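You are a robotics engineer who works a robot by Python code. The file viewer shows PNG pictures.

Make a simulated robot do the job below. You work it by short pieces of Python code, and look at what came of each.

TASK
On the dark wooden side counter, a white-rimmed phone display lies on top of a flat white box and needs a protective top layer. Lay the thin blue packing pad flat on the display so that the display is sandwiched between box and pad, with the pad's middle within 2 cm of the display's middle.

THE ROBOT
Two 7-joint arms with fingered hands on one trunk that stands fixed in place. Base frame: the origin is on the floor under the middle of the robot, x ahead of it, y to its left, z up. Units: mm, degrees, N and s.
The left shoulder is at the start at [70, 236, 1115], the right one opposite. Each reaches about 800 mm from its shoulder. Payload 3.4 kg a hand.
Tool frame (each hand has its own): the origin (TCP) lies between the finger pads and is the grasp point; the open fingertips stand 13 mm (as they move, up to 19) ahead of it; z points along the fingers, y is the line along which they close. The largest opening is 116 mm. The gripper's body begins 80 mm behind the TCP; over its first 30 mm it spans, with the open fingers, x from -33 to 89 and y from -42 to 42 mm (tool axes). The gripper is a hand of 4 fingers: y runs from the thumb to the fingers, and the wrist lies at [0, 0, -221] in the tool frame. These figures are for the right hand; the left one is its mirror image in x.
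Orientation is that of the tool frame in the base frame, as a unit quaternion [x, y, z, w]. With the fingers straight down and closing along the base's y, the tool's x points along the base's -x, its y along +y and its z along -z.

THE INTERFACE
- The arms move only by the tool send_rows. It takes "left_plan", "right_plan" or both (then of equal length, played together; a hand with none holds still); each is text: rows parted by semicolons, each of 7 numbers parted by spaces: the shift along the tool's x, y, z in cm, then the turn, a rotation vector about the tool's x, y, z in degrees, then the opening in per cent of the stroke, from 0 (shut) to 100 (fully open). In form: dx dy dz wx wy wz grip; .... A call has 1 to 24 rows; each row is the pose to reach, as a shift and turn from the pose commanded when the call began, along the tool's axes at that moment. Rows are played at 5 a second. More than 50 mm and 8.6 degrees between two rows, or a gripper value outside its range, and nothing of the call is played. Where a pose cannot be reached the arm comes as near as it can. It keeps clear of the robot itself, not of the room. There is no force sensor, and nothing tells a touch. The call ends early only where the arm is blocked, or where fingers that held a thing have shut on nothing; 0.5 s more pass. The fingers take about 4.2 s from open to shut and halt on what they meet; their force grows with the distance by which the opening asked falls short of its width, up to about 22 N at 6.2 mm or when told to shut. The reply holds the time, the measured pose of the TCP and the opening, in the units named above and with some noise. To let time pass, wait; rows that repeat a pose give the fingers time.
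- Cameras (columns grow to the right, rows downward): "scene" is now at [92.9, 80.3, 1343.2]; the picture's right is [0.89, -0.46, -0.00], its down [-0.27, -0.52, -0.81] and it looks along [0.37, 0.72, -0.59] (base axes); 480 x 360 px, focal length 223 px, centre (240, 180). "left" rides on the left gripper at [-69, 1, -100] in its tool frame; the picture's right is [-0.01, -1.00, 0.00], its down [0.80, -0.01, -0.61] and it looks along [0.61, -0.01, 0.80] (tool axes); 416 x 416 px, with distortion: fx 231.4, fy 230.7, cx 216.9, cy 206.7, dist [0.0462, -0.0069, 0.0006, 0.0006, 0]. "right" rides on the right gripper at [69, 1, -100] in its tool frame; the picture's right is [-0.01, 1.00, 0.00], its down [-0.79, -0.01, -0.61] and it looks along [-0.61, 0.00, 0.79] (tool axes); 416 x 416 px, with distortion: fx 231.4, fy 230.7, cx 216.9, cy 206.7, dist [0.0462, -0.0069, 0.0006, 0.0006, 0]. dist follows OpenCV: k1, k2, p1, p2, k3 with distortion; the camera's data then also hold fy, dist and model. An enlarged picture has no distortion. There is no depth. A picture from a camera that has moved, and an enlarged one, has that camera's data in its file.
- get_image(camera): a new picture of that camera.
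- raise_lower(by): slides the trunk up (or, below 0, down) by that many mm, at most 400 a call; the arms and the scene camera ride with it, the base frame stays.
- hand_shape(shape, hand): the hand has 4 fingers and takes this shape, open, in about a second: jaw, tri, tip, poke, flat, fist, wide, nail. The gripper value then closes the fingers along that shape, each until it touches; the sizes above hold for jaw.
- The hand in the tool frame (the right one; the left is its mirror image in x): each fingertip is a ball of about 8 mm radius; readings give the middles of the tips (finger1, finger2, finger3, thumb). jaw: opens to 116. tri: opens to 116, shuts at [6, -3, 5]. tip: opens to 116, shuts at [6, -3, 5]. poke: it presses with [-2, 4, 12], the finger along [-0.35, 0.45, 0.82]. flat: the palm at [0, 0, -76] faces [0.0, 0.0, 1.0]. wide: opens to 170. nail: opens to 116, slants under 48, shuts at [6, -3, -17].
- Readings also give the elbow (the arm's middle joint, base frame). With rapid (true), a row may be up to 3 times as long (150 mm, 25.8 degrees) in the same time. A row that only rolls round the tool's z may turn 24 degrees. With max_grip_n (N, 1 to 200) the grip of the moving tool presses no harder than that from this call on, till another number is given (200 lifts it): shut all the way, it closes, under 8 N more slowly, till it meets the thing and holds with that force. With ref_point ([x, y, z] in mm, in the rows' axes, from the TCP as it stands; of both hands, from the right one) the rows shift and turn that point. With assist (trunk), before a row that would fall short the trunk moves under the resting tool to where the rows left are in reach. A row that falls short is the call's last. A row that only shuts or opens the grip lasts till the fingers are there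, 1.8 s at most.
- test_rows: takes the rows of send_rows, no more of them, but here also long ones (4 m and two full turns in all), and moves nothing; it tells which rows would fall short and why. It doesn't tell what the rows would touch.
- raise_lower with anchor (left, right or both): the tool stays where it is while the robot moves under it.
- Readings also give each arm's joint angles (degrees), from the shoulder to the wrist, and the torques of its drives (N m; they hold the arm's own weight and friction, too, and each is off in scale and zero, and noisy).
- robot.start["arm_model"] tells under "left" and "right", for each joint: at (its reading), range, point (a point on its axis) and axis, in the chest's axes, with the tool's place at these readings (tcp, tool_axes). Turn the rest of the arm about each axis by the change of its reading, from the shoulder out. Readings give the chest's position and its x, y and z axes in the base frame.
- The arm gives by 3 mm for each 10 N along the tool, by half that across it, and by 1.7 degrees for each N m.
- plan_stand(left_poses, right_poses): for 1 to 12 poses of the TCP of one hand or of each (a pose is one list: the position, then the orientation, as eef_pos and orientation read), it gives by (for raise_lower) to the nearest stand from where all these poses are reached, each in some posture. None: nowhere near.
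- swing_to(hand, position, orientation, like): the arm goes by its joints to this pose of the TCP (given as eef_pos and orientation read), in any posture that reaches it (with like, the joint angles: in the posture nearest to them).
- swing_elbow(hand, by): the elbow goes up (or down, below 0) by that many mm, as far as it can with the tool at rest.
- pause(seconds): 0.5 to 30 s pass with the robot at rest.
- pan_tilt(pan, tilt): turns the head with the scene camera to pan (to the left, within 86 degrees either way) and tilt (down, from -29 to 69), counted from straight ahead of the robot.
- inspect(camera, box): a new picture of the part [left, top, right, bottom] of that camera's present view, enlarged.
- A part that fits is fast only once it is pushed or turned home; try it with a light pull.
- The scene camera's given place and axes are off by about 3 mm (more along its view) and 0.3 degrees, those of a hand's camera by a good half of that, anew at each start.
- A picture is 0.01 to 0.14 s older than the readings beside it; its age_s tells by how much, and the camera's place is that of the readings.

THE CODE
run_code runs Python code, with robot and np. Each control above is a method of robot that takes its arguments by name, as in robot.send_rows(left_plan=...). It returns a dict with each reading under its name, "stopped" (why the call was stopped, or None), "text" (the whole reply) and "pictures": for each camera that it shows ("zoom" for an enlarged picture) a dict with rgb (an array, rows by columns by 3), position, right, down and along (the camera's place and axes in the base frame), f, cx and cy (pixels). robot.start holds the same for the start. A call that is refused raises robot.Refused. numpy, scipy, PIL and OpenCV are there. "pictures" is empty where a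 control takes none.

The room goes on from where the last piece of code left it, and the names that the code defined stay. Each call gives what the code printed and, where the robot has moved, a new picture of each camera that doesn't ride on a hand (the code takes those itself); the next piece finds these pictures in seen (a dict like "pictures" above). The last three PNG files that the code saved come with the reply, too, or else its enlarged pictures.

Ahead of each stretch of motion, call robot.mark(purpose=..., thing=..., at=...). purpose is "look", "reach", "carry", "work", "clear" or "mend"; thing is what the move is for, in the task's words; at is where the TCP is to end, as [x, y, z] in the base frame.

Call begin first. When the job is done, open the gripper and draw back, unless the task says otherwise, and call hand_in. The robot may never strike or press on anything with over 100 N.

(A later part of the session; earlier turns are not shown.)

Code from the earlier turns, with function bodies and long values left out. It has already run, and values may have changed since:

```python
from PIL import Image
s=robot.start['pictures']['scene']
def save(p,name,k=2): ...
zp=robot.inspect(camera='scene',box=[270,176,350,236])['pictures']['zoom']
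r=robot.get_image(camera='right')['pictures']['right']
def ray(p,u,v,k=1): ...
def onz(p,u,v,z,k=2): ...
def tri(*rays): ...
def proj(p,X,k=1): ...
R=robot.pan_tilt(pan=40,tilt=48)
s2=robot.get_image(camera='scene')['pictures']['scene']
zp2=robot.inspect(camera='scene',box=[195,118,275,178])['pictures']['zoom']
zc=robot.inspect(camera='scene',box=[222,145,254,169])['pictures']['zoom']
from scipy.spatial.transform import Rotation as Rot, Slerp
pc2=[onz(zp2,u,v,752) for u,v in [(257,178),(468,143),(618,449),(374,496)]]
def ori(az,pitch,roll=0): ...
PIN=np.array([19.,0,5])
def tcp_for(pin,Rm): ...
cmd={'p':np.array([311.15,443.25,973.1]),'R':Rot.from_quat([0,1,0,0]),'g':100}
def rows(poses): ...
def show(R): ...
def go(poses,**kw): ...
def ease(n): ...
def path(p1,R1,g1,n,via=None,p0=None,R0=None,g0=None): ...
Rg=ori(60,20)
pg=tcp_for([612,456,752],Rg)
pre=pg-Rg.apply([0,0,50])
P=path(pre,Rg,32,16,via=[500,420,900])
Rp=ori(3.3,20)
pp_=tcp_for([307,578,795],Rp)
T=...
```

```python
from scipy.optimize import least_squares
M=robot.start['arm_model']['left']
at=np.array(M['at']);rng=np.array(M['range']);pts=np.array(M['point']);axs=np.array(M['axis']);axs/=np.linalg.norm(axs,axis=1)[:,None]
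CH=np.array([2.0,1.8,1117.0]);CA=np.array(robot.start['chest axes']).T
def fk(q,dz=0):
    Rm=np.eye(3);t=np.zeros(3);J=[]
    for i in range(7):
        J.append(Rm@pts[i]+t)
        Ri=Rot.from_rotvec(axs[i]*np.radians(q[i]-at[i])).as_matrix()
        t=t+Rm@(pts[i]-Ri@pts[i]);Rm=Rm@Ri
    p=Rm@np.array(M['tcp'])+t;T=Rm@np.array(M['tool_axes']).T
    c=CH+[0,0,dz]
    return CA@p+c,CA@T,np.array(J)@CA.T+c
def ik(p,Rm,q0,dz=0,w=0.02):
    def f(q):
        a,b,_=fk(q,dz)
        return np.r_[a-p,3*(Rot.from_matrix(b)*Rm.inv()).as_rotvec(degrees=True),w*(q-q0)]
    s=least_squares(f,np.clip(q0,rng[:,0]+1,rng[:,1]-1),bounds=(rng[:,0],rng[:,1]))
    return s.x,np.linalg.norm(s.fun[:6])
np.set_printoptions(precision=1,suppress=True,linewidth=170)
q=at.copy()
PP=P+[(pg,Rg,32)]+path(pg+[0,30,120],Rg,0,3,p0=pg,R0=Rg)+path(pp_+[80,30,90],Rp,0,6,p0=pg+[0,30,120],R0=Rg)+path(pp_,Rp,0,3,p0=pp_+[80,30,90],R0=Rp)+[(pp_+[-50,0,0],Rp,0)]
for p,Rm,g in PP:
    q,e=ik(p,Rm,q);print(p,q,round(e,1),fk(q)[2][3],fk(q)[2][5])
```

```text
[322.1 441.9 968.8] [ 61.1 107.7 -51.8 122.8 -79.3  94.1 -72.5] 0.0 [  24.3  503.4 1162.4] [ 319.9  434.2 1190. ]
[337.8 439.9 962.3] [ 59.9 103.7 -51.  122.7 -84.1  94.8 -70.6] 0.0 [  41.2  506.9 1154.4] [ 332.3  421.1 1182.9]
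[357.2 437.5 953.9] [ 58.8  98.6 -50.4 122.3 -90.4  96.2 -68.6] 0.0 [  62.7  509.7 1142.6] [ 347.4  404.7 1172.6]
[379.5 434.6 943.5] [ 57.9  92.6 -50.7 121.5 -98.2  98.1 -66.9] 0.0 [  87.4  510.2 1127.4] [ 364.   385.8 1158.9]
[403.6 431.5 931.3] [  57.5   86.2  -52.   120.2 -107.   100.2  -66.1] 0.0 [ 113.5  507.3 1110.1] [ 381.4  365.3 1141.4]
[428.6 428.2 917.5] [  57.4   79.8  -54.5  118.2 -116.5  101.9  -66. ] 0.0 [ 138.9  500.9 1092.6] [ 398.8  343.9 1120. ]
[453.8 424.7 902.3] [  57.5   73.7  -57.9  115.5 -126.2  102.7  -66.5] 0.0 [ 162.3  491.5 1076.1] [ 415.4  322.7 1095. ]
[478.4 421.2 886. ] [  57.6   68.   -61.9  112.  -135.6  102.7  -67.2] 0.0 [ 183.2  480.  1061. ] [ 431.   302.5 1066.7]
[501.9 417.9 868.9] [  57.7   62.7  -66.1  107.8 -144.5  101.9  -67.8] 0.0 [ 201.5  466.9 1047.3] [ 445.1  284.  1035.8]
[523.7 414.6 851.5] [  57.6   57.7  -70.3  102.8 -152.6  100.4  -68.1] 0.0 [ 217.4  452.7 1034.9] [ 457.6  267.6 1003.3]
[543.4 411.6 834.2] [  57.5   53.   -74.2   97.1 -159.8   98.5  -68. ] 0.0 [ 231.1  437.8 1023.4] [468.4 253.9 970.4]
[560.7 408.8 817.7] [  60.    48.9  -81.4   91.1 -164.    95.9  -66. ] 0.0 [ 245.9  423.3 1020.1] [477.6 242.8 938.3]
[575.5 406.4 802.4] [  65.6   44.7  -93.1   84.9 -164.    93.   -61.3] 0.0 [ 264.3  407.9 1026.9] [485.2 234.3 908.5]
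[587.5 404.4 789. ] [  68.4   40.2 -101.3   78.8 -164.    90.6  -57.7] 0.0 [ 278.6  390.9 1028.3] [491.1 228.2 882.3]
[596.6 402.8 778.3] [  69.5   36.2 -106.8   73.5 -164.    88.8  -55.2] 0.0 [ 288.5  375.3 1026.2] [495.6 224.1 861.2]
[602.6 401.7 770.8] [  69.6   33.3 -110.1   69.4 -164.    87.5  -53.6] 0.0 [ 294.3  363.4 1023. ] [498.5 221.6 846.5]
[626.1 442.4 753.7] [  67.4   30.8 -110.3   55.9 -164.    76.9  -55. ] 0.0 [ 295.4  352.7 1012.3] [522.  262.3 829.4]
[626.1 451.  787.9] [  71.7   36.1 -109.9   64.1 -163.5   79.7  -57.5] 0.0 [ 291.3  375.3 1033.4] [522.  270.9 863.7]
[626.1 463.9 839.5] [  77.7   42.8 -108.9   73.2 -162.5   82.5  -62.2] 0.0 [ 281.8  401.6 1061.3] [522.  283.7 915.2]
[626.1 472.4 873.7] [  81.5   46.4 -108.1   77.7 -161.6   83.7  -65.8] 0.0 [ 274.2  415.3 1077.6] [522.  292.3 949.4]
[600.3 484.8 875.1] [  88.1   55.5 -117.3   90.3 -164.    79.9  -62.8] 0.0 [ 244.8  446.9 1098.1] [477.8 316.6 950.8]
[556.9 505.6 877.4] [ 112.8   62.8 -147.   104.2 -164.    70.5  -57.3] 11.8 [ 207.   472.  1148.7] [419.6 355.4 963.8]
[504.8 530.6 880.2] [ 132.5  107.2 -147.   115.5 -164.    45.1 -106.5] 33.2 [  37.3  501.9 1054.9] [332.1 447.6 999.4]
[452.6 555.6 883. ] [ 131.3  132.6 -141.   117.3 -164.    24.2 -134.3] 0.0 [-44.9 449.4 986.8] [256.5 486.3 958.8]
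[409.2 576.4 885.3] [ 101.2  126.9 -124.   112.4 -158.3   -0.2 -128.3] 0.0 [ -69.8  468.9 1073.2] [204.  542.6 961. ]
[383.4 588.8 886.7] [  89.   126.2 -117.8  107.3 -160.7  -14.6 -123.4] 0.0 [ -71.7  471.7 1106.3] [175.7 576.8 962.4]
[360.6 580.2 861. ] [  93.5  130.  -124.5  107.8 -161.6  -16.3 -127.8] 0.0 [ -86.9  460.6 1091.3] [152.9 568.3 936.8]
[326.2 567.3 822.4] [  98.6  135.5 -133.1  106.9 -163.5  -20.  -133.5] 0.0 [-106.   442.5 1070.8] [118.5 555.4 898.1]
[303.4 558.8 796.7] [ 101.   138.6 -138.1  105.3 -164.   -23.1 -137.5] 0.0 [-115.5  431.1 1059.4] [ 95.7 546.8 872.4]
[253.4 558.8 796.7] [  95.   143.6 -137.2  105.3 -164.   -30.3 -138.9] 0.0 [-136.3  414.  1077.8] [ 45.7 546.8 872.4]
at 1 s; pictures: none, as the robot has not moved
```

```python
def seq(az,pitch,roll=0):
    Rg=ori(az,pitch,roll);Rp=ori(az-56.7,pitch,roll)
    pg=tcp_for([612,457,752],ori(az,pitch));pp_=tcp_for([307,578,795],ori(az-56.7,pitch))
    pre=pg-Rg.apply([0,0,50])
    A=path(pre,Rg,32,12,via=[500,420,900])
    B=[(pg,Rg,0)]+path(pg+[0,30,120],Rg,0,2,p0=pg,R0=Rg)+path(pp_+[80,30,90],Rp,0,8,p0=pg+[0,30,120],R0=Rg)+path(pp_,Rp,0,3,p0=pp_+[80,30,90],R0=Rp)+[(pp_-Rp.apply([0,0,50]),Rp,0)]
    return A,B
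for dz in (0,-60,-120):
  for az in (60,70,80):
    for pitch in (20,30):
        A,B=seq(az,pitch);q=at.copy();Q=[];E=[]
        for p,Rm,g in A+B:
            q,e=ik(p,Rm,q,dz);Q.append(q);E.append(e)
        Q=np.array(Q)
        print(dz,az,pitch,'err',round(max(E),1),'margin',np.minimum(Q-rng[:,0],rng[:,1]-Q).min(0),'\n    pick',Q[12],'place',Q[-2])
```

```text
0 60 20 err 33.1 margin [26.9  5.2  0.  21.2  0.  12.4 26.7] 
    pick [  67.4   30.9 -110.3   55.9 -164.    76.8  -55. ] place [  97.7  135.9 -138.4  105.3 -154.   -24.3 -145.3]
0 60 30 err 5.3 margin [41.1  9.6  0.  21.5  0.  13.9 28.4] 
    pick [  63.3   36.6  -93.6   60.9 -164.    74.7  -67. ] place [  83.3  130.1 -128.8  110.2 -147.4  -16.2 -143.6]
0 70 20 err 30.2 margin [16.   0.   0.  21.4  0.   8.3  5.5] 
    pick [  62.7   20.4  -99.9   36.4 -164.    78.2  -60. ] place [ 104.7  144.  -140.   112.4 -140.1  -11.9 -162.4]
0 70 30 err 3.4 margin [31.2  2.2  0.  20.7  0.  10.2  8.5] 
    pick [  61.6   27.   -86.7   45.4 -164.    78.2  -68.4] place [  97.   139.5 -133.1  116.9 -131.7   -0.8 -163.5]
0 80 20 err 223.5 margin [73.3 25.4  0.   0.   0.   4.8 93.9] 
    pick [  61.6    7.2  -94.    11.4 -163.    73.1  -63.6] place [  14.6   21.9 -147.     2.  -164.    94.3    5.9]
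0 80 30 err 196.8 margin [53.1  0.  10.9  0.   0.   6.9  0. ] 
    pick [  63.9    8.6  -84.7   11.5 -161.2   71.5  -70.8] place [ 107.9  147.  -136.1  122.  -164.    13.7 -135.1]
-60 60 20 err 16.2 margin [26.5  2.3  0.  20.8  0.   3.6 28.9] 
    pick [  73.5   38.5 -107.3   69.4 -164.    83.2  -60.3] place [  83.5  137.5 -124.7  114.2 -148.5  -22.9 -143.1]
-60 60 30 err 0.0 margin [93.9  2.9 32.6 22.2  0.   4.3 42.8] 
    pick [  65.9   42.8  -87.5   72.  -164.    81.6  -73.3] place [  71.9  135.3 -114.4  117.8 -155.3  -15.2 -129.2]
-60 70 20 err 7.4 margin [10.8  0.   3.  17.7  0.   0.   0. ] 
    pick [  68.8   30.4  -97.9   55.2 -164.    87.6  -63.6] place [  90.6  143.  -127.7  121.5 -121.   -11.  -172. ]
-60 70 30 err 0.1 margin [86.7  0.  28.2 13.8  0.   1.2 12.1] 
    pick [  65.    34.4  -82.8   59.3 -164.    86.6  -72.9] place [  83.3  140.5 -118.8  124.6 -164.     0.3 -121.6]
-60 80 20 err 41.4 margin [19.2  0.   0.  14.5  0.   0.   7.1] 
    pick [  68.    17.1  -95.1   30.9 -160.9   86.4  -65.8] place [  99.9  147.  -126.9  125.7 -164.     6.9 -128.9]
-60 80 30 err 18.1 margin [75.4  0.  23.6  8.   0.   0.  48.1] 
    pick [  68.8   23.8  -86.7   40.4 -158.    87.2  -70.6] place [  94.6  144.9 -123.4  130.3 -164.    16.1 -123.9]
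-120 60 20 err 27.5 margin [ 0.   0.  34.3 17.7  0.   0.  26.9] 
    pick [ -66.   147.    25.    89.2 -135.3   68.9  -44.7] place [  79.   144.  -112.7  120.8 -164.   -20.2 -121.9]
-120 60 30 err 13.6 margin [ 0.   0.  45.5 18.5  0.   0.  22.7] 
    pick [ -66.   147.    27.4   84.7 -125.7   64.8  -52.5] place [  63.1  141.5 -101.5  122.9 -164.   -16.5 -112.6]
-120 70 20 err 47.9 margin [ 0.   0.  72.8  0.4  0.   8.3  0. ] 
    pick [ -66.   147.    27.4   86.5 -128.4   71.3  -46.2] place [ -66.    19.8   58.8  135.  -130.    21.7 -172. ]
-120 70 30 err 40.5 margin [ 0.   0.  67.3  0.4 13.   8.   0. ] 
    pick [ -66.   147.    29.2   82.1 -119.7   67.5  -52.4] place [ -66.    24.7   65.9  135.9 -122.6   38.1 -172. ]
-120 80 20 err 61.8 margin [ 0.   0.  74.3  0.   0.   9.   0. ] 
    pick [ -66.   147.    29.2   83.8 -122.3   73.6  -46.5] place [ -66.    18.1   59.3  135.2 -129.4   21.5 -172. ]
-120 80 30 err 47.6 margin [ 0.   0.  74.7  0.  12.   8.6  0. ] 
    pick [ -66.   147.    30.7   79.6 -114.4   70.1  -51.4] place [ -64.4   22.2   65.4  136.  -123.4   37.9 -172. ]
at 1 s; pictures: none, as the robot has not moved
```

```python
rs=np.random.RandomState(0)
for az,pitch,roll in [(60,22,0),(60,22,180)]:
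    A,B=seq(az,pitch,roll);res=[]
    for k in range(30):
        q0=rs.uniform(rng[:,0]*0.8,rng[:,1]*0.8)
        q,e=ik(B[0][0],B[0][1],q0,0,w=0.003)
        if e>0.5: continue
        Q=[];E=[]
        for p,Rm,g in B:
            q,e=ik(p,Rm,q,0);Q.append(q);E.append(e)
            if e>5: break
        if max(E)>1: continue
        Q=np.array(Q);m=np.minimum(Q-rng[:,0],rng[:,1]-Q).min()
        res.append((m,Q[0],Q[-2],np.abs(np.diff(Q,axis=0)).max()))
    print(az,pitch,roll)
    for m,a,b,st in sorted(res,key=lambda x:-x[0]): print(round(m),a,fk(a)[2][3],'|',b,fk(b)[2][3],round(st))
```

```text
60 22 0
18 [ 28.3   0.6   5.4  57.2 -68.5 -56.1  80.3] [224.2 241.4 889.7] | [-43.   12.   56.1 106.4 101.8 -46.  -70.8] [-97.6 316.1 914. ] 31
9 [ 28.3   6.9  -5.5  57.2 -58.9 -61.2  83.3] [223.5 266.  891.1] | [-46.5  14.4  54.2 106.4 106.  -42.3 -72.1] [-106.8  326.5  926.4] 52
6 [ 31.8 -11.5  27.6  57.2 -89.2 -44.9  77.5] [233.9 194.5 900.5] | [-28.9   4.1  64.7 106.4  88.4 -60.5 -69.2] [-50.7 281.2 873.9] 26
0 [ 30.8  16.7 -23.5  57.2 -43.6 -68.3  89.6] [228.2 303.3 902.8] | [-47.2  14.9  53.8 106.4 106.9 -41.5 -72.4] [-108.5  328.7  929.1] 72
0 [ 30.4  15.6 -21.5  57.2 -45.2 -67.6  88.9] [227.3 299.5 901. ] | [-47.2  14.9  53.8 106.4 106.9 -41.5 -72.4] [-108.5  328.7  929.1] 72
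0 [  39.5  -20.6   50.2   57.2 -112.7  -34.4   80.7] [251.6 160.  925.4] | [-22.9   1.5  68.8 106.4  83.5 -66.5 -69.6] [-26.8 269.7 861.7] 26
60 22 180
26 [ 56.2  33.3 -85.7  57.2   1.6 -77.6 -65.5] [273.8 361.9 982.8] | [  47.3  113.  -118.2  106.4 -100.2  -47.6    3.9] [  -0.9  497.6 1163.7] 49
26 [ 44.3  30.3 -61.2  57.2 -15.  -76.5 -75.2] [253.4 352.  948.6] | [  24.8  109.9 -102.9  106.4  -92.7  -55.5    2.7] [  35.9  502.7 1174.8] 31
26 [ 43.6  29.9 -59.6  57.2 -16.1 -76.3 -75.8] [252.1 350.7 946.4] | [  23.1  109.7 -101.7  106.4  -92.2  -56.     2.7] [  38.4  502.9 1175.4] 31
26 [ 42.4  29.3 -56.9  57.2 -18.  -76.  -76.9] [249.9 348.6 942.7] | [ 20.3 109.5 -99.7 106.4 -91.4 -56.9   2.7] [  42.6  503.1 1176.3] 31
26 [ 38.9  26.9 -48.5  57.2 -24.1 -74.7 -80.3] [243.5 340.4 931.5] | [ 11.4 109.2 -93.2 106.4 -89.1 -59.6   2.6] [  55.6  503.6 1178.5] 30
25 [ 34.6  22.7 -37.   57.2 -32.8 -72.3 -85. ] [235.6 325.6 917. ] | [  0.7 109.3 -85.5 106.4 -86.5 -62.8   2.8] [  71.1  503.6 1180.3] 34
25 [ 61.9  33.1 -97.1  57.2   9.1 -77.2 -61.1] [283.6 361.5 998.6] | [  51.3  113.9 -120.7  106.4 -101.9  -45.9    4.3] [  -8.3  496.  1160.8] 63
0 [ 83.2 -14.  147.   57.1 105.6 -37.3 -31.9] [ 334.   184.8 1061.4] | [  87.    35.7  135.9  106.4  -38.9 -109.9   26.1] [ 278.6  411.8 1085.4] 36
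0 [  67.8   32.  -109.2   57.2   17.2  -76.1  -56.4] [ 294.2  357.7 1015.3] | [ 110.2  147.  -135.2  106.4  -24.3   22.1 -103.8] [-128.4  401.9 1022.6] 28
0 [  83.2   21.1 -147.    57.1   44.5  -67.9  -42.1] [ 325.8  319.5 1062.5] | [ 108.1  145.2 -135.7  106.4  -17.1   21.3 -109.5] [-126.8  408.4 1031.4] 23
0 [ 83.2 -14.  147.   57.1 105.6 -37.3 -31.9] [ 334.   184.8 1061.4] | [  87.    35.7  135.9  106.4  -38.9 -109.9   26.1] [ 278.6  411.8 1085.4] 36
at 1 s; pictures: none, as the robot has not moved
```

```python
import io,contextlib
def test(poses):
    with contextlib.redirect_stdout(io.StringIO()): s_=rows(poses)
    return robot.test_rows(left_plan=s_)['text'].split('\n')[0]
for az in (55,62,70):
  for p1,p2,p3 in [(20,30,25),(25,35,30),(25,45,30),(25,45,40),(25,45,20)]:
    Rg=ori(az,p1);pg=tcp_for([612,457,752],Rg);pre=pg-Rg.apply([0,0,45])
    Rc=ori(az-56.7,p2);Rp=ori(az-56.7,p3);pp_=tcp_for([307,578,795],Rp)
    S=path(pre,Rg,32,6,via=[500,420,900])+[(pg,Rg,0),(pg+[0,50,190],ori(az,p2),0)]
    S+=path(pp_+[150,70,170],Rc,0,5,p0=S[-1][0],R0=S[-1][1],g0=0)
    S+=path(pp_,Rp,0,4,p0=S[-1][0],R0=Rc,g0=0)+[(pp_-Rp.apply([0,0,50]),Rp,0)]
    print(az,p1,p2,p3,test(S))
```

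```text
55 20 30 25 left hand would fall short: row 12, 13, 14, 15, 16 (row 12: joint 7 at its end (1 is at the shoulder); short by 15.0 mm and 4.0 degrees; another posture of the arm reaches the last pose; with assist the robot looks for a place from which the rows are in reach)
55 25 35 30 left hand would fall short: row 12, 13, 14, 15, 16, 17, 18 (row 12: joint 7 at its end (1 is at the shoulder); short by 16.0 mm and 4.0 degrees; another posture of the arm reaches the last pose; with assist the robot looks for a place from which the rows are in reach)
55 25 45 30 left hand would fall short: row 12, 13, 14, 15, 16, 17, 18 (row 12: joint 7 at its end (1 is at the shoulder); short by 20.0 mm and 5.0 degrees; another posture of the arm reaches the last pose; with assist the robot looks for a place from which the rows are in reach)
55 25 45 40 left hand would fall short: row 12, 13, 14, 15, 16, 17, 18 (row 12: joint 7 at its end (1 is at the shoulder); short by 20.0 mm and 5.0 degrees; another posture of the arm reaches the last pose; with assist the robot looks for a place from which the rows are in reach)
55 25 45 20 left hand would fall short: row 12, 13, 14, 15, 16, 17, 18 (row 12: joint 7 at its end (1 is at the shoulder); short by 20.0 mm and 5.0 degrees; another posture of the arm reaches the last pose; with assist the robot looks for a place from which the rows are in reach)
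62 20 30 25 left hand would fall short: row 13, 14, 15, 16 (row 13: joint 7 at its end (1 is at the shoulder); short by 25.0 mm and 6.0 degrees; another posture of the arm reaches the last pose; with assist the robot looks for a place from which the rows are in reach)
62 25 35 30 left hand would fall short: row 13, 14, 15, 16 (row 13: joint 7 at its end (1 is at the shoulder); short by 27.0 mm and 7.0 degrees; another posture of the arm reaches the last pose; with assist the robot looks for a place from which the rows are in reach)
62 25 45 30 left hand would fall short: row 13, 14, 15, 16, 17, 18 (row 13: joint 7 at its end (1 is at the shoulder); short by 30.0 mm and 8.0 degrees; another posture of the arm reaches the last pose; with assist the robot looks for a place from which the rows are in reach)
62 25 45 40 left hand would fall short: row 13, 14, 15, 16, 17, 18 (row 13: joint 7 at its end (1 is at the shoulder); short by 30.0 mm and 8.0 degrees; another posture of the arm reaches the last pose; with assist the robot looks for a place from which the rows are in reach)
62 25 45 20 left hand would fall short: row 13, 14, 15, 16 (row 13: joint 7 at its end (1 is at the shoulder); short by 30.0 mm and 8.0 degrees; another posture of the arm reaches the last pose; with assist the robot looks for a place from which the rows are in reach)
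70 20 30 25 every row is in reach
70 25 35 30 left hand would fall short: row 13 (row 13: joint 7 at its end (1 is at the shoulder); short by 4.0 mm and 1.0 degrees; another posture of the arm reaches the last pose; with assist the robot looks for a place from which the rows are in reach)
70 25 45 30 left hand would fall short: row 13, 14 (row 13: joint 7 at its end (1 is at the shoulder); short by 7.0 mm and 2.0 degrees; another posture of the arm reaches the last pose; with assist the robot looks for a place from which the rows are in reach)
70 25 45 40 left hand would fall short: row 13, 14 (row 13: joint 7 at its end (1 is at the shoulder); short by 6.0 mm and 2.0 degrees; another posture of the arm reaches the last pose; with assist the robot looks for a place from which the rows are in reach)
70 25 45 20 left hand would fall short: row 13 (row 13: joint 7 at its end (1 is at the shoulder); short by 7.0 mm and 2.0 degrees; another posture of the arm reaches the last pose; with assist the robot looks for a place from which the rows are in reach)
at 1 s; pictures: scene
```

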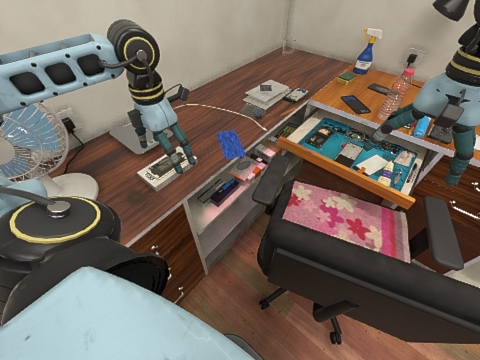

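```python
def ony(p,u,v,y,k=2):
    o,d=ray(p,u,v,k); return o+d*(y-o[1])/d[1]
for y in (680,720,760,800):
    print(y,'rim',ony(s2,205,420,y,3),ony(s,535,480,y,3),'hub',ony(s2,0,450,y,3),ony(s,380,497,y,3),'bottom',ony(s2,70,550,y,3),ony(s,420,585,y,3))
zf=robot.inspect(camera='scene',box=[0,95,140,200])['pictures']['zoom'];save(zf,'a.png')
PIN=np.array([-19.,0,5])
def jpath(q0,q1,n,g0,g1):
    out=[]
    for t in ease(n):
        p,T,_=fk(q0+(q1-q0)*t);out.append((p,Rot.from_matrix(T),g0+(g1-g0)*t))
    return out
for az in (60,65,70):
    Rg=ori(az,20,180);pg=tcp_for([612,457,752],Rg);pre=pg-Rg.apply([0,0,45])
    q1,e=ik(pre,Rg,np.array([56.2,33.3,-85.7,57.2,1.6,-77.6,-65.5]))
    J=jpath(at,q1,8,100,32)
    if az==65:
        print(q1,e)
        for p,Rm,g in J: print(p,Rm.as_matrix()[:,2]*100,Rm.as_matrix()[:,1]*100)
    for p2,p3,h in [(20,20,80),(20,20,170),(40,30,170)]:
        Rc=ori(az-56.7,p2,180);Rp=ori(az-56.7,p3,180);pp_=tcp_for([307,578,795],Rp)
        S=J+[(pg,Rg,0),(pg+[0,50,h],ori(az,p2,180),0)]
        S+=path(pp_+[h*0.8,h*0.4,h],Rc,0,5,p0=S[-1][0],R0=S[-1][1],g0=0)
        S+=path(pp_,Rp,0,4,p0=S[-1][0],R0=Rc,g0=0)+[(pp_-Rp.apply([0,0,50]),Rp,0)]
        print(az,p2,p3,h,test(S))
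```

```text
680 rim [180.2 680.  970.4] [ 190.5  680.  1000.9] hub [  63.6  680.  1013.6] [  52.1  680.  1020.5] bottom [ 47.3 680.  919.6] [ 59.9 680.  914.2]
720 rim [184.5 720.  947.8] [197.  720.  978.1] hub [ 60.4 720.  993.7] [ 49.4 720.  999. ] bottom [ 43.1 720.  893.7] [ 57.6 720.  885.6]
760 rim [188.7 760.  925.2] [203.5 760.  955.2] hub [ 57.2 760.  973.9] [ 46.7 760.  977.5] bottom [ 38.9 760.  867.8] [ 55.4 760.  857. ]
800 rim [193.  800.  902.5] [210.  800.  932.4] hub [ 54.1 800.  954. ] [ 44. 800. 956.] bottom [ 34.7 800.  842. ] [ 53.2 800.  828.4]
60 20 20 80 every row is in reach
60 20 20 170 every row is in reach
60 40 30 170 every row is in reach
[ 56.5  29.8 -85.3  60.3   1.5 -89.4 -64. ] 0.001570543563920051
[369.  397.8 965.6] [ 16.  -22.2 -96.2] [  0.1  97.4 -22.5]
[462.7 337.1 972.4] [ 39.9 -50.8 -76.4] [ -1.2  83.  -55.8]
[571.6 302.3 995. ] [ 67.3 -61.2 -41.6] [ -5.2  52.1 -85.2]
[669.6 321.2 989. ] [ 91.2 -38.1 -14.8] [-10.   14.3 -98.5]
[719.  369.  927.9] [ 99.    5.8 -13. ] [-12.  -15.3 -98.1]
[704.  404.  846.6] [ 84.6  47.  -25.2] [-11.8 -29.6 -94.8]
[652.8 412.3 790.9] [ 59.2  73.4 -33.4] [-12.6 -32.5 -93.7]
[609.4 406.4 769.1] [ 39.7  85.2 -34.2] [-14.5 -31.  -94. ]
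65 20 20 80 every row is in reach
65 20 20 170 every row is in reach
65 40 30 170 left hand would fall short: row 15, 16, 17, 18 (row 15: joint 7 at its end (1 is at the shoulder); short by 20.0 mm and 5.0 degrees; another posture of the arm reaches the last pose; with assist the robot looks for a place from which the rows are in reach)
70 20 20 80 every row is in reach
70 20 20 170 every row is in reach
70 40 30 170 every row is in reach
at 1 s; pictures: scene, a.png
```

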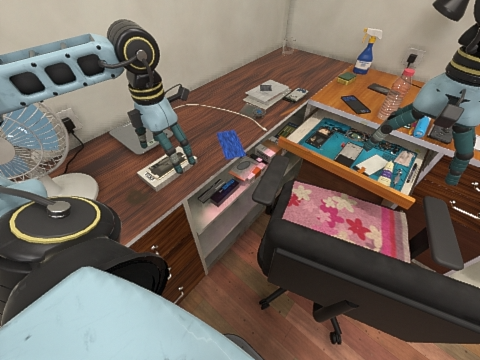

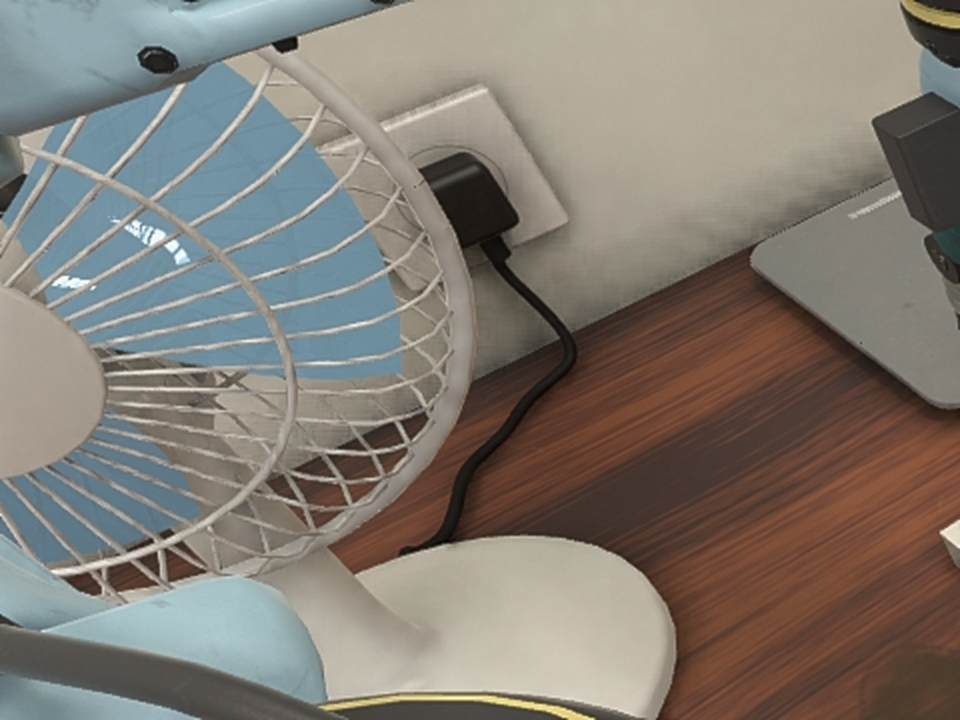

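```python
AZ=68
Rg=ori(AZ,20,180);pg=tcp_for([612,457,752],Rg);pre=pg-Rg.apply([0,0,50])+[0,0,55]
q1,e=ik(pre,Rg,np.array([56.2,33.3,-80,57.2,0,-77.6,-65.5]));print(pre,q1,e,fk(q1)[2][[3,5]])
robot.mark(purpose='reach',thing='thin blue packing pad',at=pg.round().tolist())
R=robot.swing_to(hand='left',position=pre.tolist(),orientation=Rg.as_quat().tolist(),like=q1.tolist())
cmd.update(p=pre,R=Rg,g=100);show(R)
l1=robot.get_image(camera='left')['pictures']['left'];save(l1,'a.png')
```

```text
[610.3 402.  825.8] [ 59.   32.3 -79.7  67.8   1.4 -97.4 -70.1] 0.0034699149008311646 [[283.3 358.2 994.7]
 [532.4 209.  901.5]]
stopped None
time_s 5.5
left_eef_pos [609.9, 401.2, 825.1]
left_orientation [0.805, -0.157, 0.11, -0.561]
left_opening 116.0
left_fingertips [[-18.8, 66.7, 4.4], [19.1, 66.2, 4.7], [18.9, -66.1, 5.3], [-19.5, -65.9, 5.1]]
left_joint angles [57.8, 33.1, -77.6, 70.0, 0.0, -98.3, -71.0]
left_joint torques [12.62, 2.17, 4.89, 2.09, -0.82, -0.26, -0.06]
left_elbow [279.5, 361.8, 991.5]
chest position [4.2, -0.5, 1116.0]
at 5 s; pictures: scene, a.png
```

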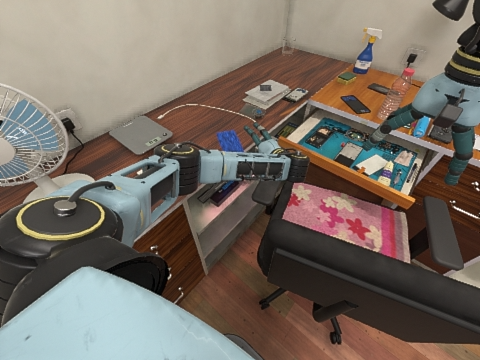

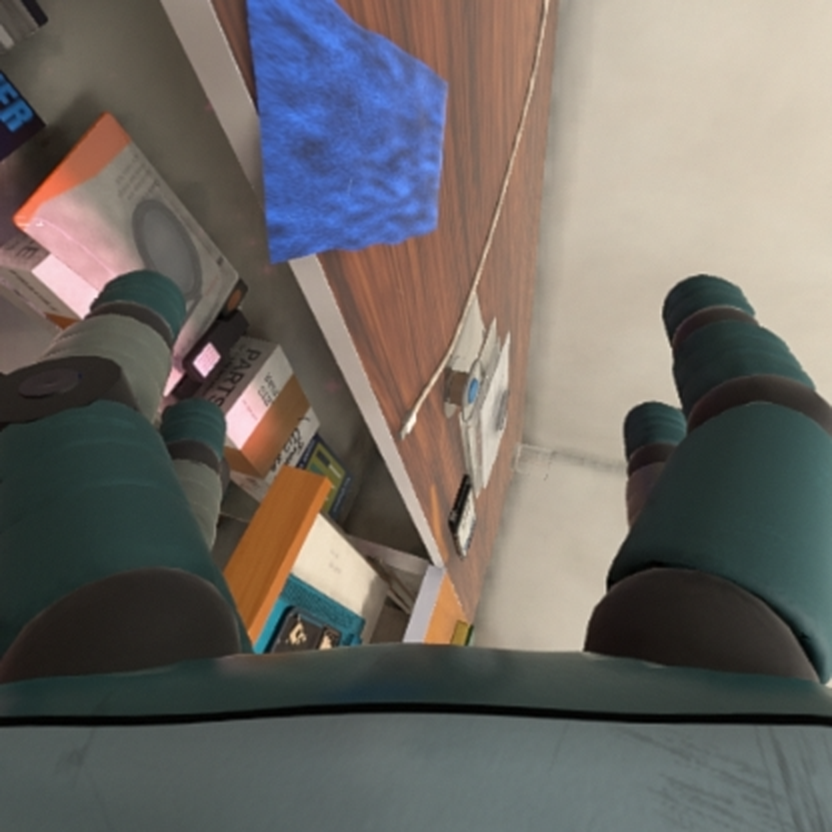

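```python
z2=robot.inspect(camera='left',box=[90,40,210,160])['pictures']['zoom'];save(z2,'a.png')
print('corner',tri(ray(l1,271,263,2),ray(zp,650,552,2),ray(zp2,618,449,2)))
print('far r',tri(ray(l1,437,231,2),ray(zp,552,194,2),ray(zp2,468,143,2)))
print('far l',tri(ray(l1,447,82,2),ray(zp,328,178,2),ray(zp2,257,178,2)))
print('edge x',tri(ray(l1,317,255,2),ray(zp,632,482,2),ray(zp2,589,392,2)))
for z in (748,750,752): print([onz(l1,u,v,z) for u,v in [(211,0),(317,255),(400,455)]])
```

```text
corner (array([620.7, 446.3, 746.1]), [2.551227171799192, 1.2574366941403377, 1.8735510047507475])
far r (array([712.1, 588.7, 749.5]), [1.0533811613699595, 1.2496813858703588, 1.064958022094376])
far l (array([644.1, 629. , 752. ]), [3.176600800704915, 1.6737810804261377, 2.15068339260379])
edge x (array([638.1, 472. , 745. ]), [2.0845464272338328, 1.588378206714661, 1.3683685223873343])
[array([552.1, 468. , 748. ]), array([631.9, 467.7, 748. ]), array([815.7, 467.6, 748. ])]
[array([551.4, 465.7, 750. ]), array([629.7, 465.4, 750. ]), array([810.2, 465.4, 750. ])]
[array([550.6, 463.4, 752. ]), array([627.5, 463.1, 752. ]), array([804.7, 463.1, 752. ])]
at 5 s; pictures: a.png
```

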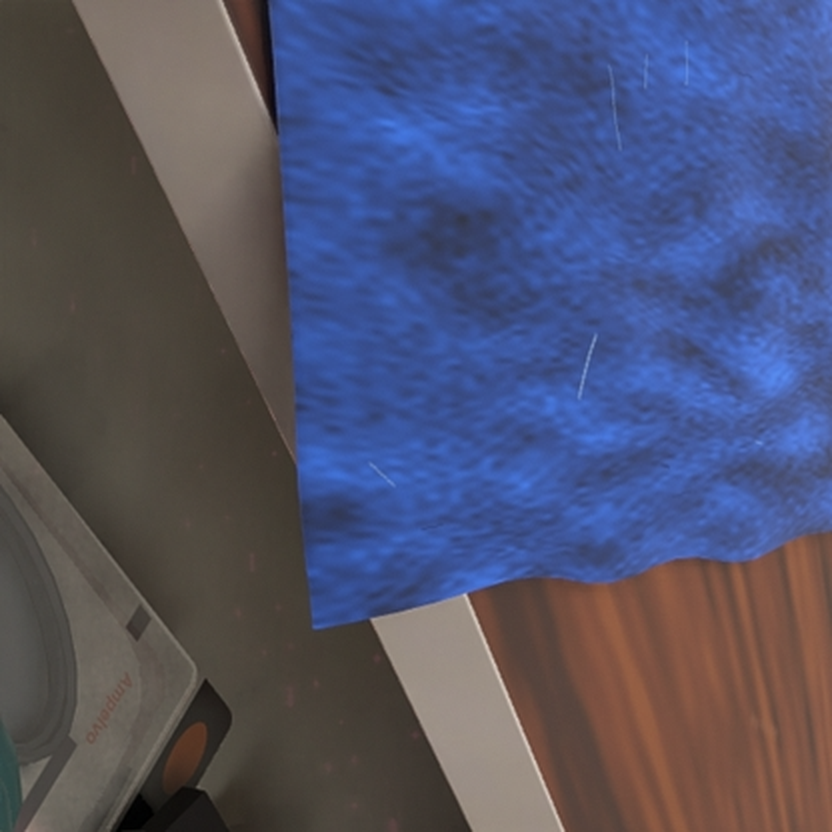

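```python
h=np.array([np.cos(np.radians(AZ)),np.sin(np.radians(AZ)),0])
p2=tcp_for(np.array([612,457,752])-26*h,Rg)
R=go(path(p2,Rg,27,12))
l2=robot.get_image(camera='left')['pictures']['left'];save(l2,'a.png')
z3=robot.inspect(camera='left',box=[145,60,285,200])['pictures']['zoom'];save(z3,'b.png')
```

```text
rows 12 max step [8.2 0. ]
stopped None
time_s 8.4
left_eef_pos [619.3, 420.9, 753.7]
left_orientation [0.805, -0.157, 0.11, -0.561]
left_opening 29.8
left_fingertips [[-18.3, 21.3, 3.6], [18.2, 21.3, 4.1], [19.1, -20.0, 4.6], [-18.6, -23.6, 3.8]]
left_joint angles [53.9, 25.1, -78.9, 50.2, -2.6, -85.9, -65.5]
left_joint torques [13.06, 2.03, 3.43, 1.65, -0.79, -0.23, -0.06]
left_elbow [279.4, 325.7, 965.7]
chest position [4.2, -0.5, 1116.0]
err [ 1.2 -0.5 -0. ] [-0.2  0.  -0.1]
at 8 s; pictures: scene, a.png, b.png
```

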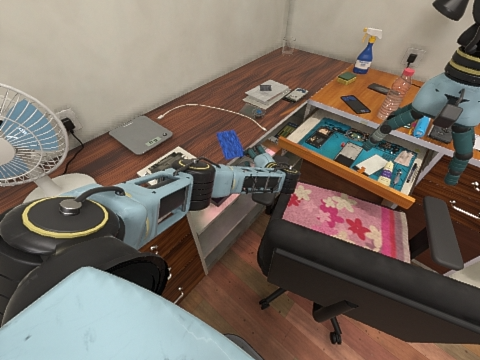

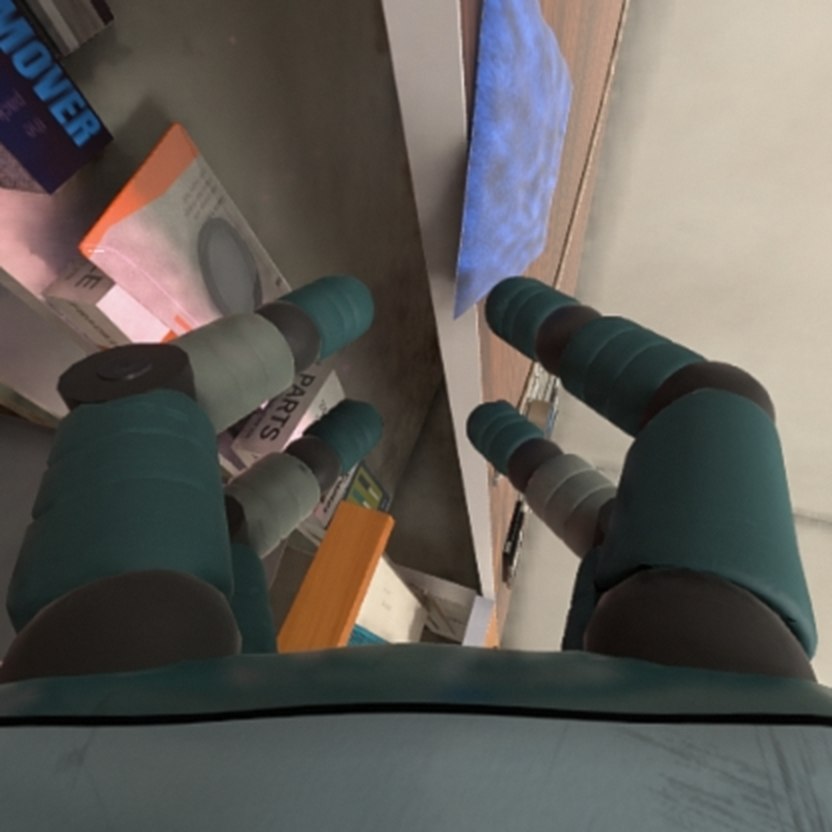

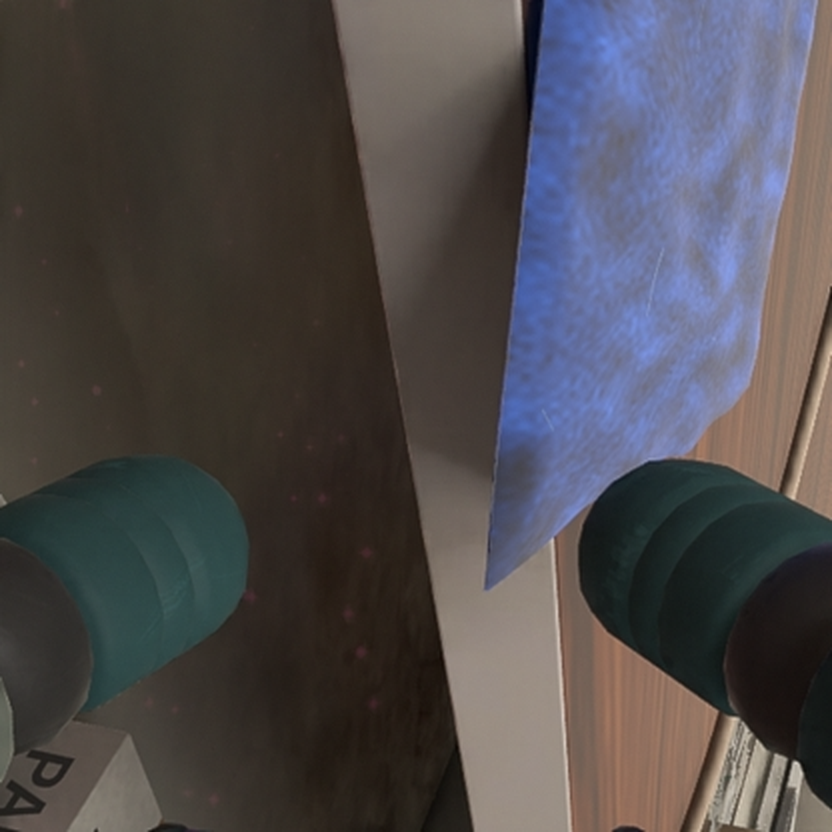

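```python
print('corner',tri(ray(z2,313,629,2),ray(z3,485,590,2)))
print('far r',tri(ray(l1,437,231,2),ray(z3,750,383,2)))
def plane(p,a,b):
    o,d1=ray(p,*a,2);_,d2=ray(p,*b,2);n=np.cross(d1,d2);n/=np.linalg.norm(n);return n,n@o
def line_at_x(pl1,pl2,x):
    return np.linalg.solve(np.array([pl1[0],pl2[0],[1,0,0]]),[pl1[1],pl2[1],x])
for x in (570,620,660):
    print('top',line_at_x(plane(z2,(223,0),(565,831)),plane(z3,(522,0),(572,831)),x),'bot',line_at_x(plane(z2,(73,0),(471,831)),plane(z3,(332,0),(472,831)),x))
Rm=Rot.from_quat(R['left_orientation'])
for t in R['left_fingertips']:
    X=np.array(R['left_eef_pos'])+Rm.apply(t);print(X,proj(z3,X,2),proj(l2,X,2))
print([onz(z2,u,v,750.5) for u,v in [(270,0),(297,470),(313,629),(465,594),(831,533)]])
```

```text
corner (array([609.7, 437.7, 754.3]), [0.19235852041752957, 0.19235852041753915])
far r (array([701.5, 578.2, 754. ]), [0.7350731733877669, 0.735073173387703])
top [570.  462.1 752.8] bot [570.  462.1 737.4]
top [620.  462.  752.8] bot [620.  462.  737.3]
top [660.  462.  752.7] bot [660.  461.8 737.2]
[600.9 424.1 732.5] [172.5 596. ] [348.5 322.6]
[634.9 410.8 732.3] [211.8 932.2] [361.8 435.2]
[641.2 424.1 770.9] [628.8 938.6] [501.8 437.4]
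[606.5 438.8 774.5] [717.7 595.7] [531.9 322.4]
[array([570.3, 470.4, 750.5]), array([600.8, 448.7, 750.5]), array([613.3, 441.1, 750.5]), array([628. , 464.2, 750.5]), array([692.7, 559.5, 750.5])]
at 8 s; pictures: none, as the robot has not moved
```

```python
pin=np.array([607.0,452,755]);pg=tcp_for(pin,Rg)
robot.mark(purpose='reach',thing='thin blue packing pad',at=pg.round().tolist())
R=go(path(pg,Rg,15,5))
l3=robot.get_image(camera='left')['pictures']['left'];save(l3,'a.png')
z4=robot.inspect(camera='left',box=[145,90,285,230])['pictures']['zoom'];save(z4,'b.png')
def tips(R,cams=()):
    Rm=Rot.from_quat(R['left_orientation'])
    for t in R['left_fingertips']:
        X=np.array(R['left_eef_pos'])+Rm.apply(t);print(X,[proj(c,X,2) for c in cams])
tips(R,[z4])
```

```text
rows 5 max step [5.2 0. ]
stopped None
time_s 10.0
left_eef_pos [624.3, 440.3, 755.7]
left_orientation [0.805, -0.157, 0.11, -0.561]
left_opening 17.3
left_fingertips [[-18.7, 16.8, 5.0], [18.9, 16.7, 5.1], [18.4, -16.3, 4.2], [-18.5, -16.3, 4.6]]
left_joint angles [54.3, 26.2, -78.5, 48.5, -2.4, -83.2, -66.2]
left_joint torques [13.47, 1.31, 3.34, 1.23, -0.82, -0.21, -0.06]
left_elbow [284.3, 330.8, 969.5]
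chest position [4.3, -0.5, 1116.0]
err [ 1.4 -0.2 -1. ] [-0.2  0.  -0.1]
[606.6 446.3 738.2] [array([218.4, 414.1])]
[641.5 432.3 738.3] [array([251.4, 761.2])]
[644.9 442.3 769.6] [array([585.1, 764.8])]
[610.9 456.5 769.4] [array([619.1, 421. ])]
at 10 s; pictures: scene, a.png, b.png
```

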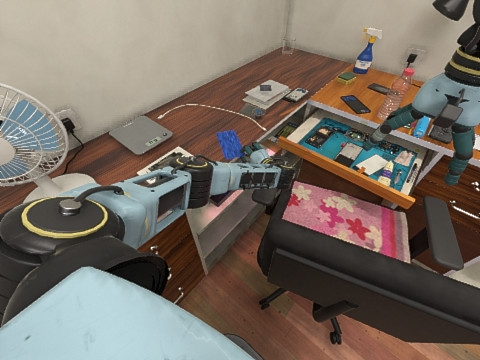

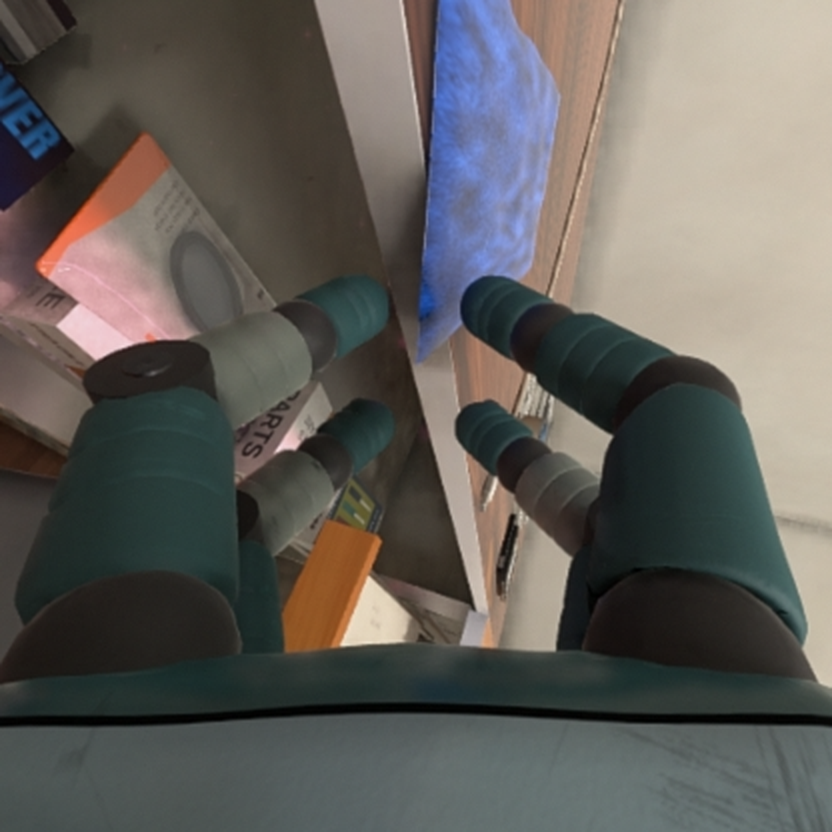

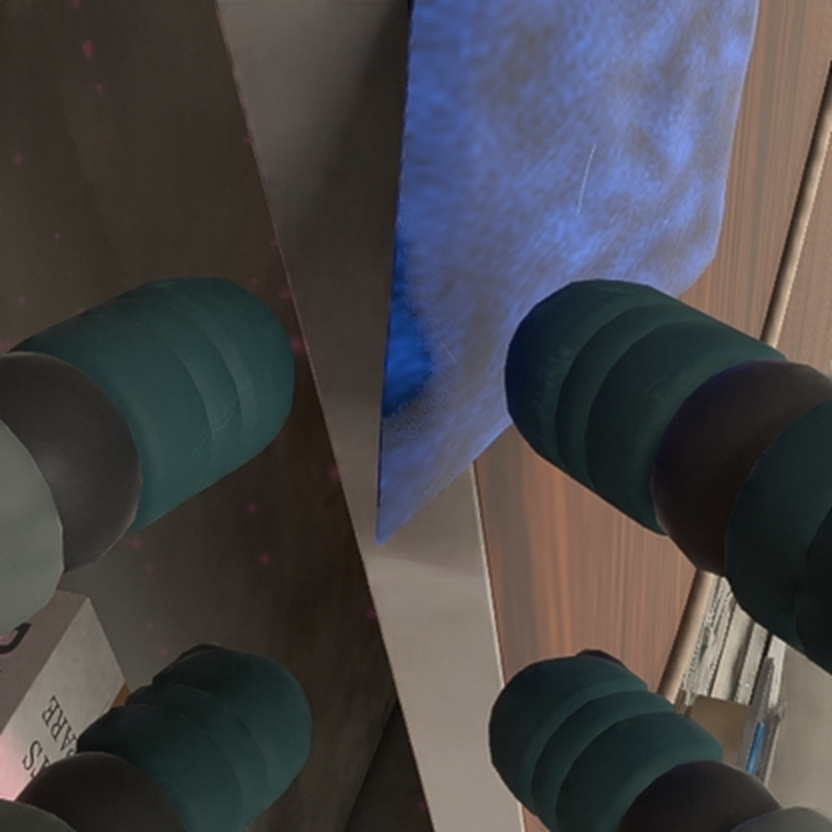

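```python
print('corner',tri(ray(z2,313,629,2),ray(z3,485,590,2),ray(z4,377,544,2)),tri(ray(z3,485,590,2),ray(z4,377,544,2)),tri(ray(z2,313,629,2),ray(z4,377,544,2)))
print('top',line_at_x(plane(z2,(223,0),(565,831)),plane(z4,(474,462),(522,831)),620),'bot',line_at_x(plane(z2,(73,0),(471,831)),plane(z4,(217,0),(434,831)),620))
print(robot.pause.__doc__)
```

```text
corner (array([609.8, 438.2, 754.3]), [0.533593169471104, 0.11800940670558686, 0.6502883970168731]) (array([614.6, 442.2, 752.5]), [0.006747145523553701, 0.006747145523735304]) (array([609.6, 438.1, 754.4]), [0.5899529447813892, 0.5899529447813562])
top [620.  460.4 754.2] bot [620.  459.  740.2]
None
at 10 s; pictures: none, as the robot has not moved
```

```python
pg2=cmd['p']+[3.5,2,0.8]
robot.mark(purpose='reach',thing='thin blue packing pad',at=pg2.round().tolist())
R=go([(cmd['p']+[2,1.2,0.5],Rg,11),(pg2,Rg,7),(pg2,Rg,0)])
l4=robot.get_image(camera='left')['pictures']['left'];save(l4,'a.png')
z5=robot.inspect(camera='left',box=[145,90,285,230])['pictures']['zoom'];save(z5,'b.png')
zp3=robot.inspect(camera='scene',box=[195,118,275,178])['pictures']['zoom'];save(zp3,'c.png')
tips(R,[z5])
```

```text
rows 3 max step [2.4 0. ]
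stopped None
time_s 11.6
left_eef_pos [625.9, 442.0, 757.5]
left_orientation [0.804, -0.156, 0.11, -0.563]
left_opening 8.2
left_fingertips [[-19.0, 6.5, 2.0], [19.0, 4.7, 1.6], [18.7, -5.2, 2.6], [-18.9, -7.8, 1.4]]
left_joint angles [54.6, 25.8, -78.4, 47.3, -2.5, -82.5, -66.4]
left_joint torques [12.72, 1.33, 3.25, 1.44, -0.67, -0.18, -0.01]
left_elbow [284.7, 333.8, 970.2]
chest position [4.2, -0.5, 1116.0]
err [-0.5 -0.5 -0. ] [-0.  -0.1 -0. ]
[608.2 448.8 750.7] [array([356.4, 428.4])]
[643.5 434.8 752.6] [array([383.9, 787.5])]
[644.8 438.9 761.5] [array([485.8, 779.1])]
[609.9 452.8 764.3] [array([534.6, 434.4])]
at 12 s; pictures: scene, a.png, b.png, c.png
```

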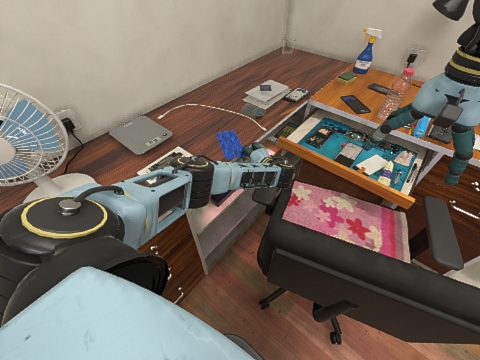

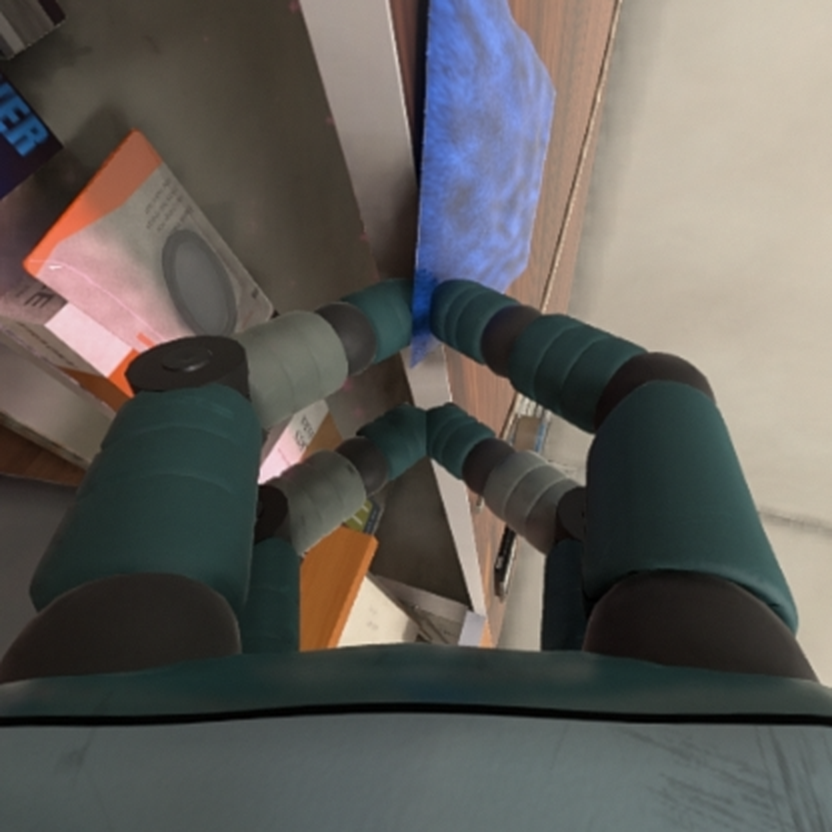

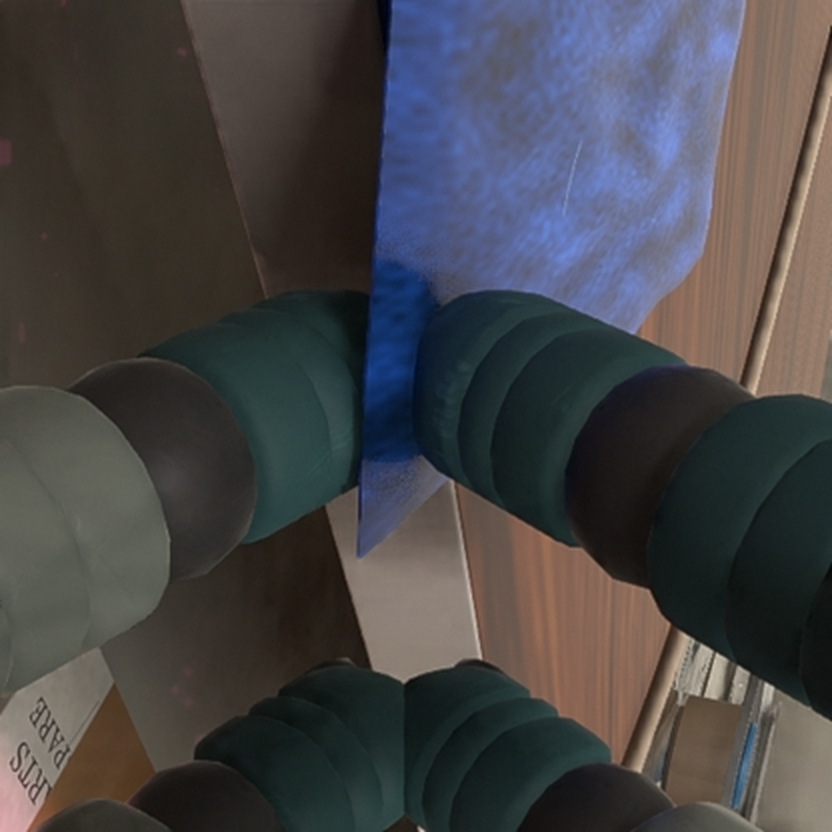

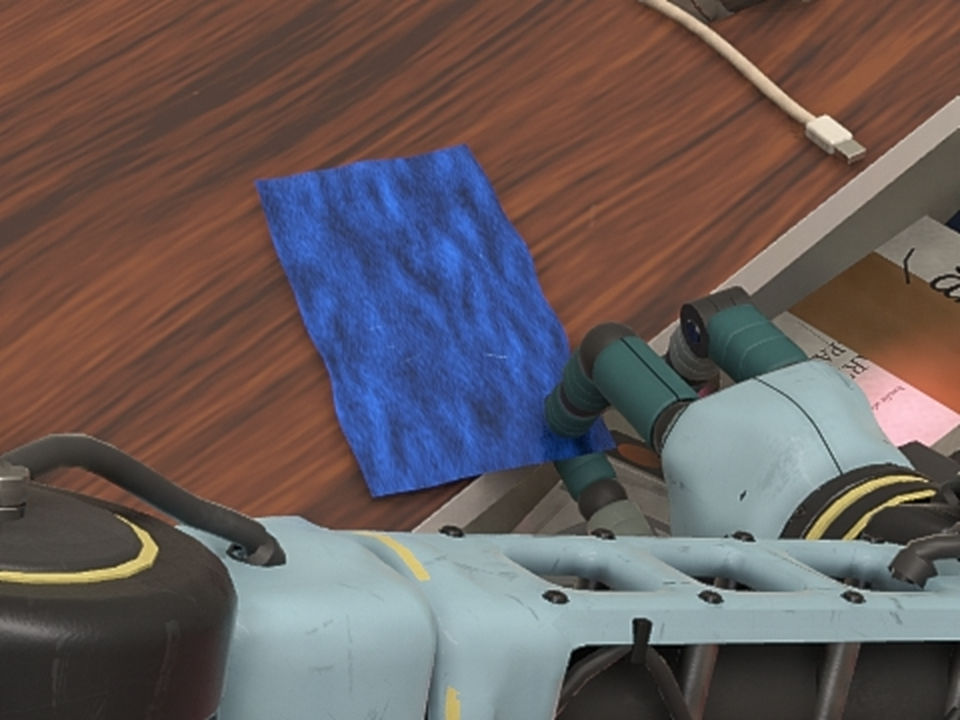

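```python
robot.mark(purpose='carry',thing='thin blue packing pad',at=[305,558,797])
Rl=ori(AZ-3,14,180)
pin0=cmd['p']+Rg.apply(PIN)
R=go(path(tcp_for(pin0+[-8,0,70],Rl),Rl,0,8,via=cmd['p']+[0,-2,35]))
l5=robot.get_image(camera='left')['pictures']['left'];save(l5,'a.png')
zp4=robot.inspect(camera='scene',box=[180,100,300,190])['pictures']['zoom'];save(zp4,'c.png')
```

```text
rows 8 max step [11.4  1.1]
stopped None
time_s 13.7
left_eef_pos [617.9, 441.8, 826.6]
left_orientation [0.77, -0.171, 0.133, -0.601]
left_opening 7.9
left_fingertips [[-18.8, 5.1, 1.8], [19.0, 4.7, 1.6], [18.7, -5.2, 2.6], [-18.9, -7.8, 1.4]]
left_joint angles [56.5, 36.7, -79.2, 68.2, -6.0, -92.5, -70.0]
left_joint torques [12.07, 2.66, 4.48, 1.82, -0.94, -0.28, -0.01]
left_elbow [269.2, 376.5, 989.5]
chest position [4.2, -0.3, 1116.0]
err [ 0.2  0.2 -0.4] [-0.   0.1 -0. ]
at 14 s; pictures: scene, a.png, c.png
```

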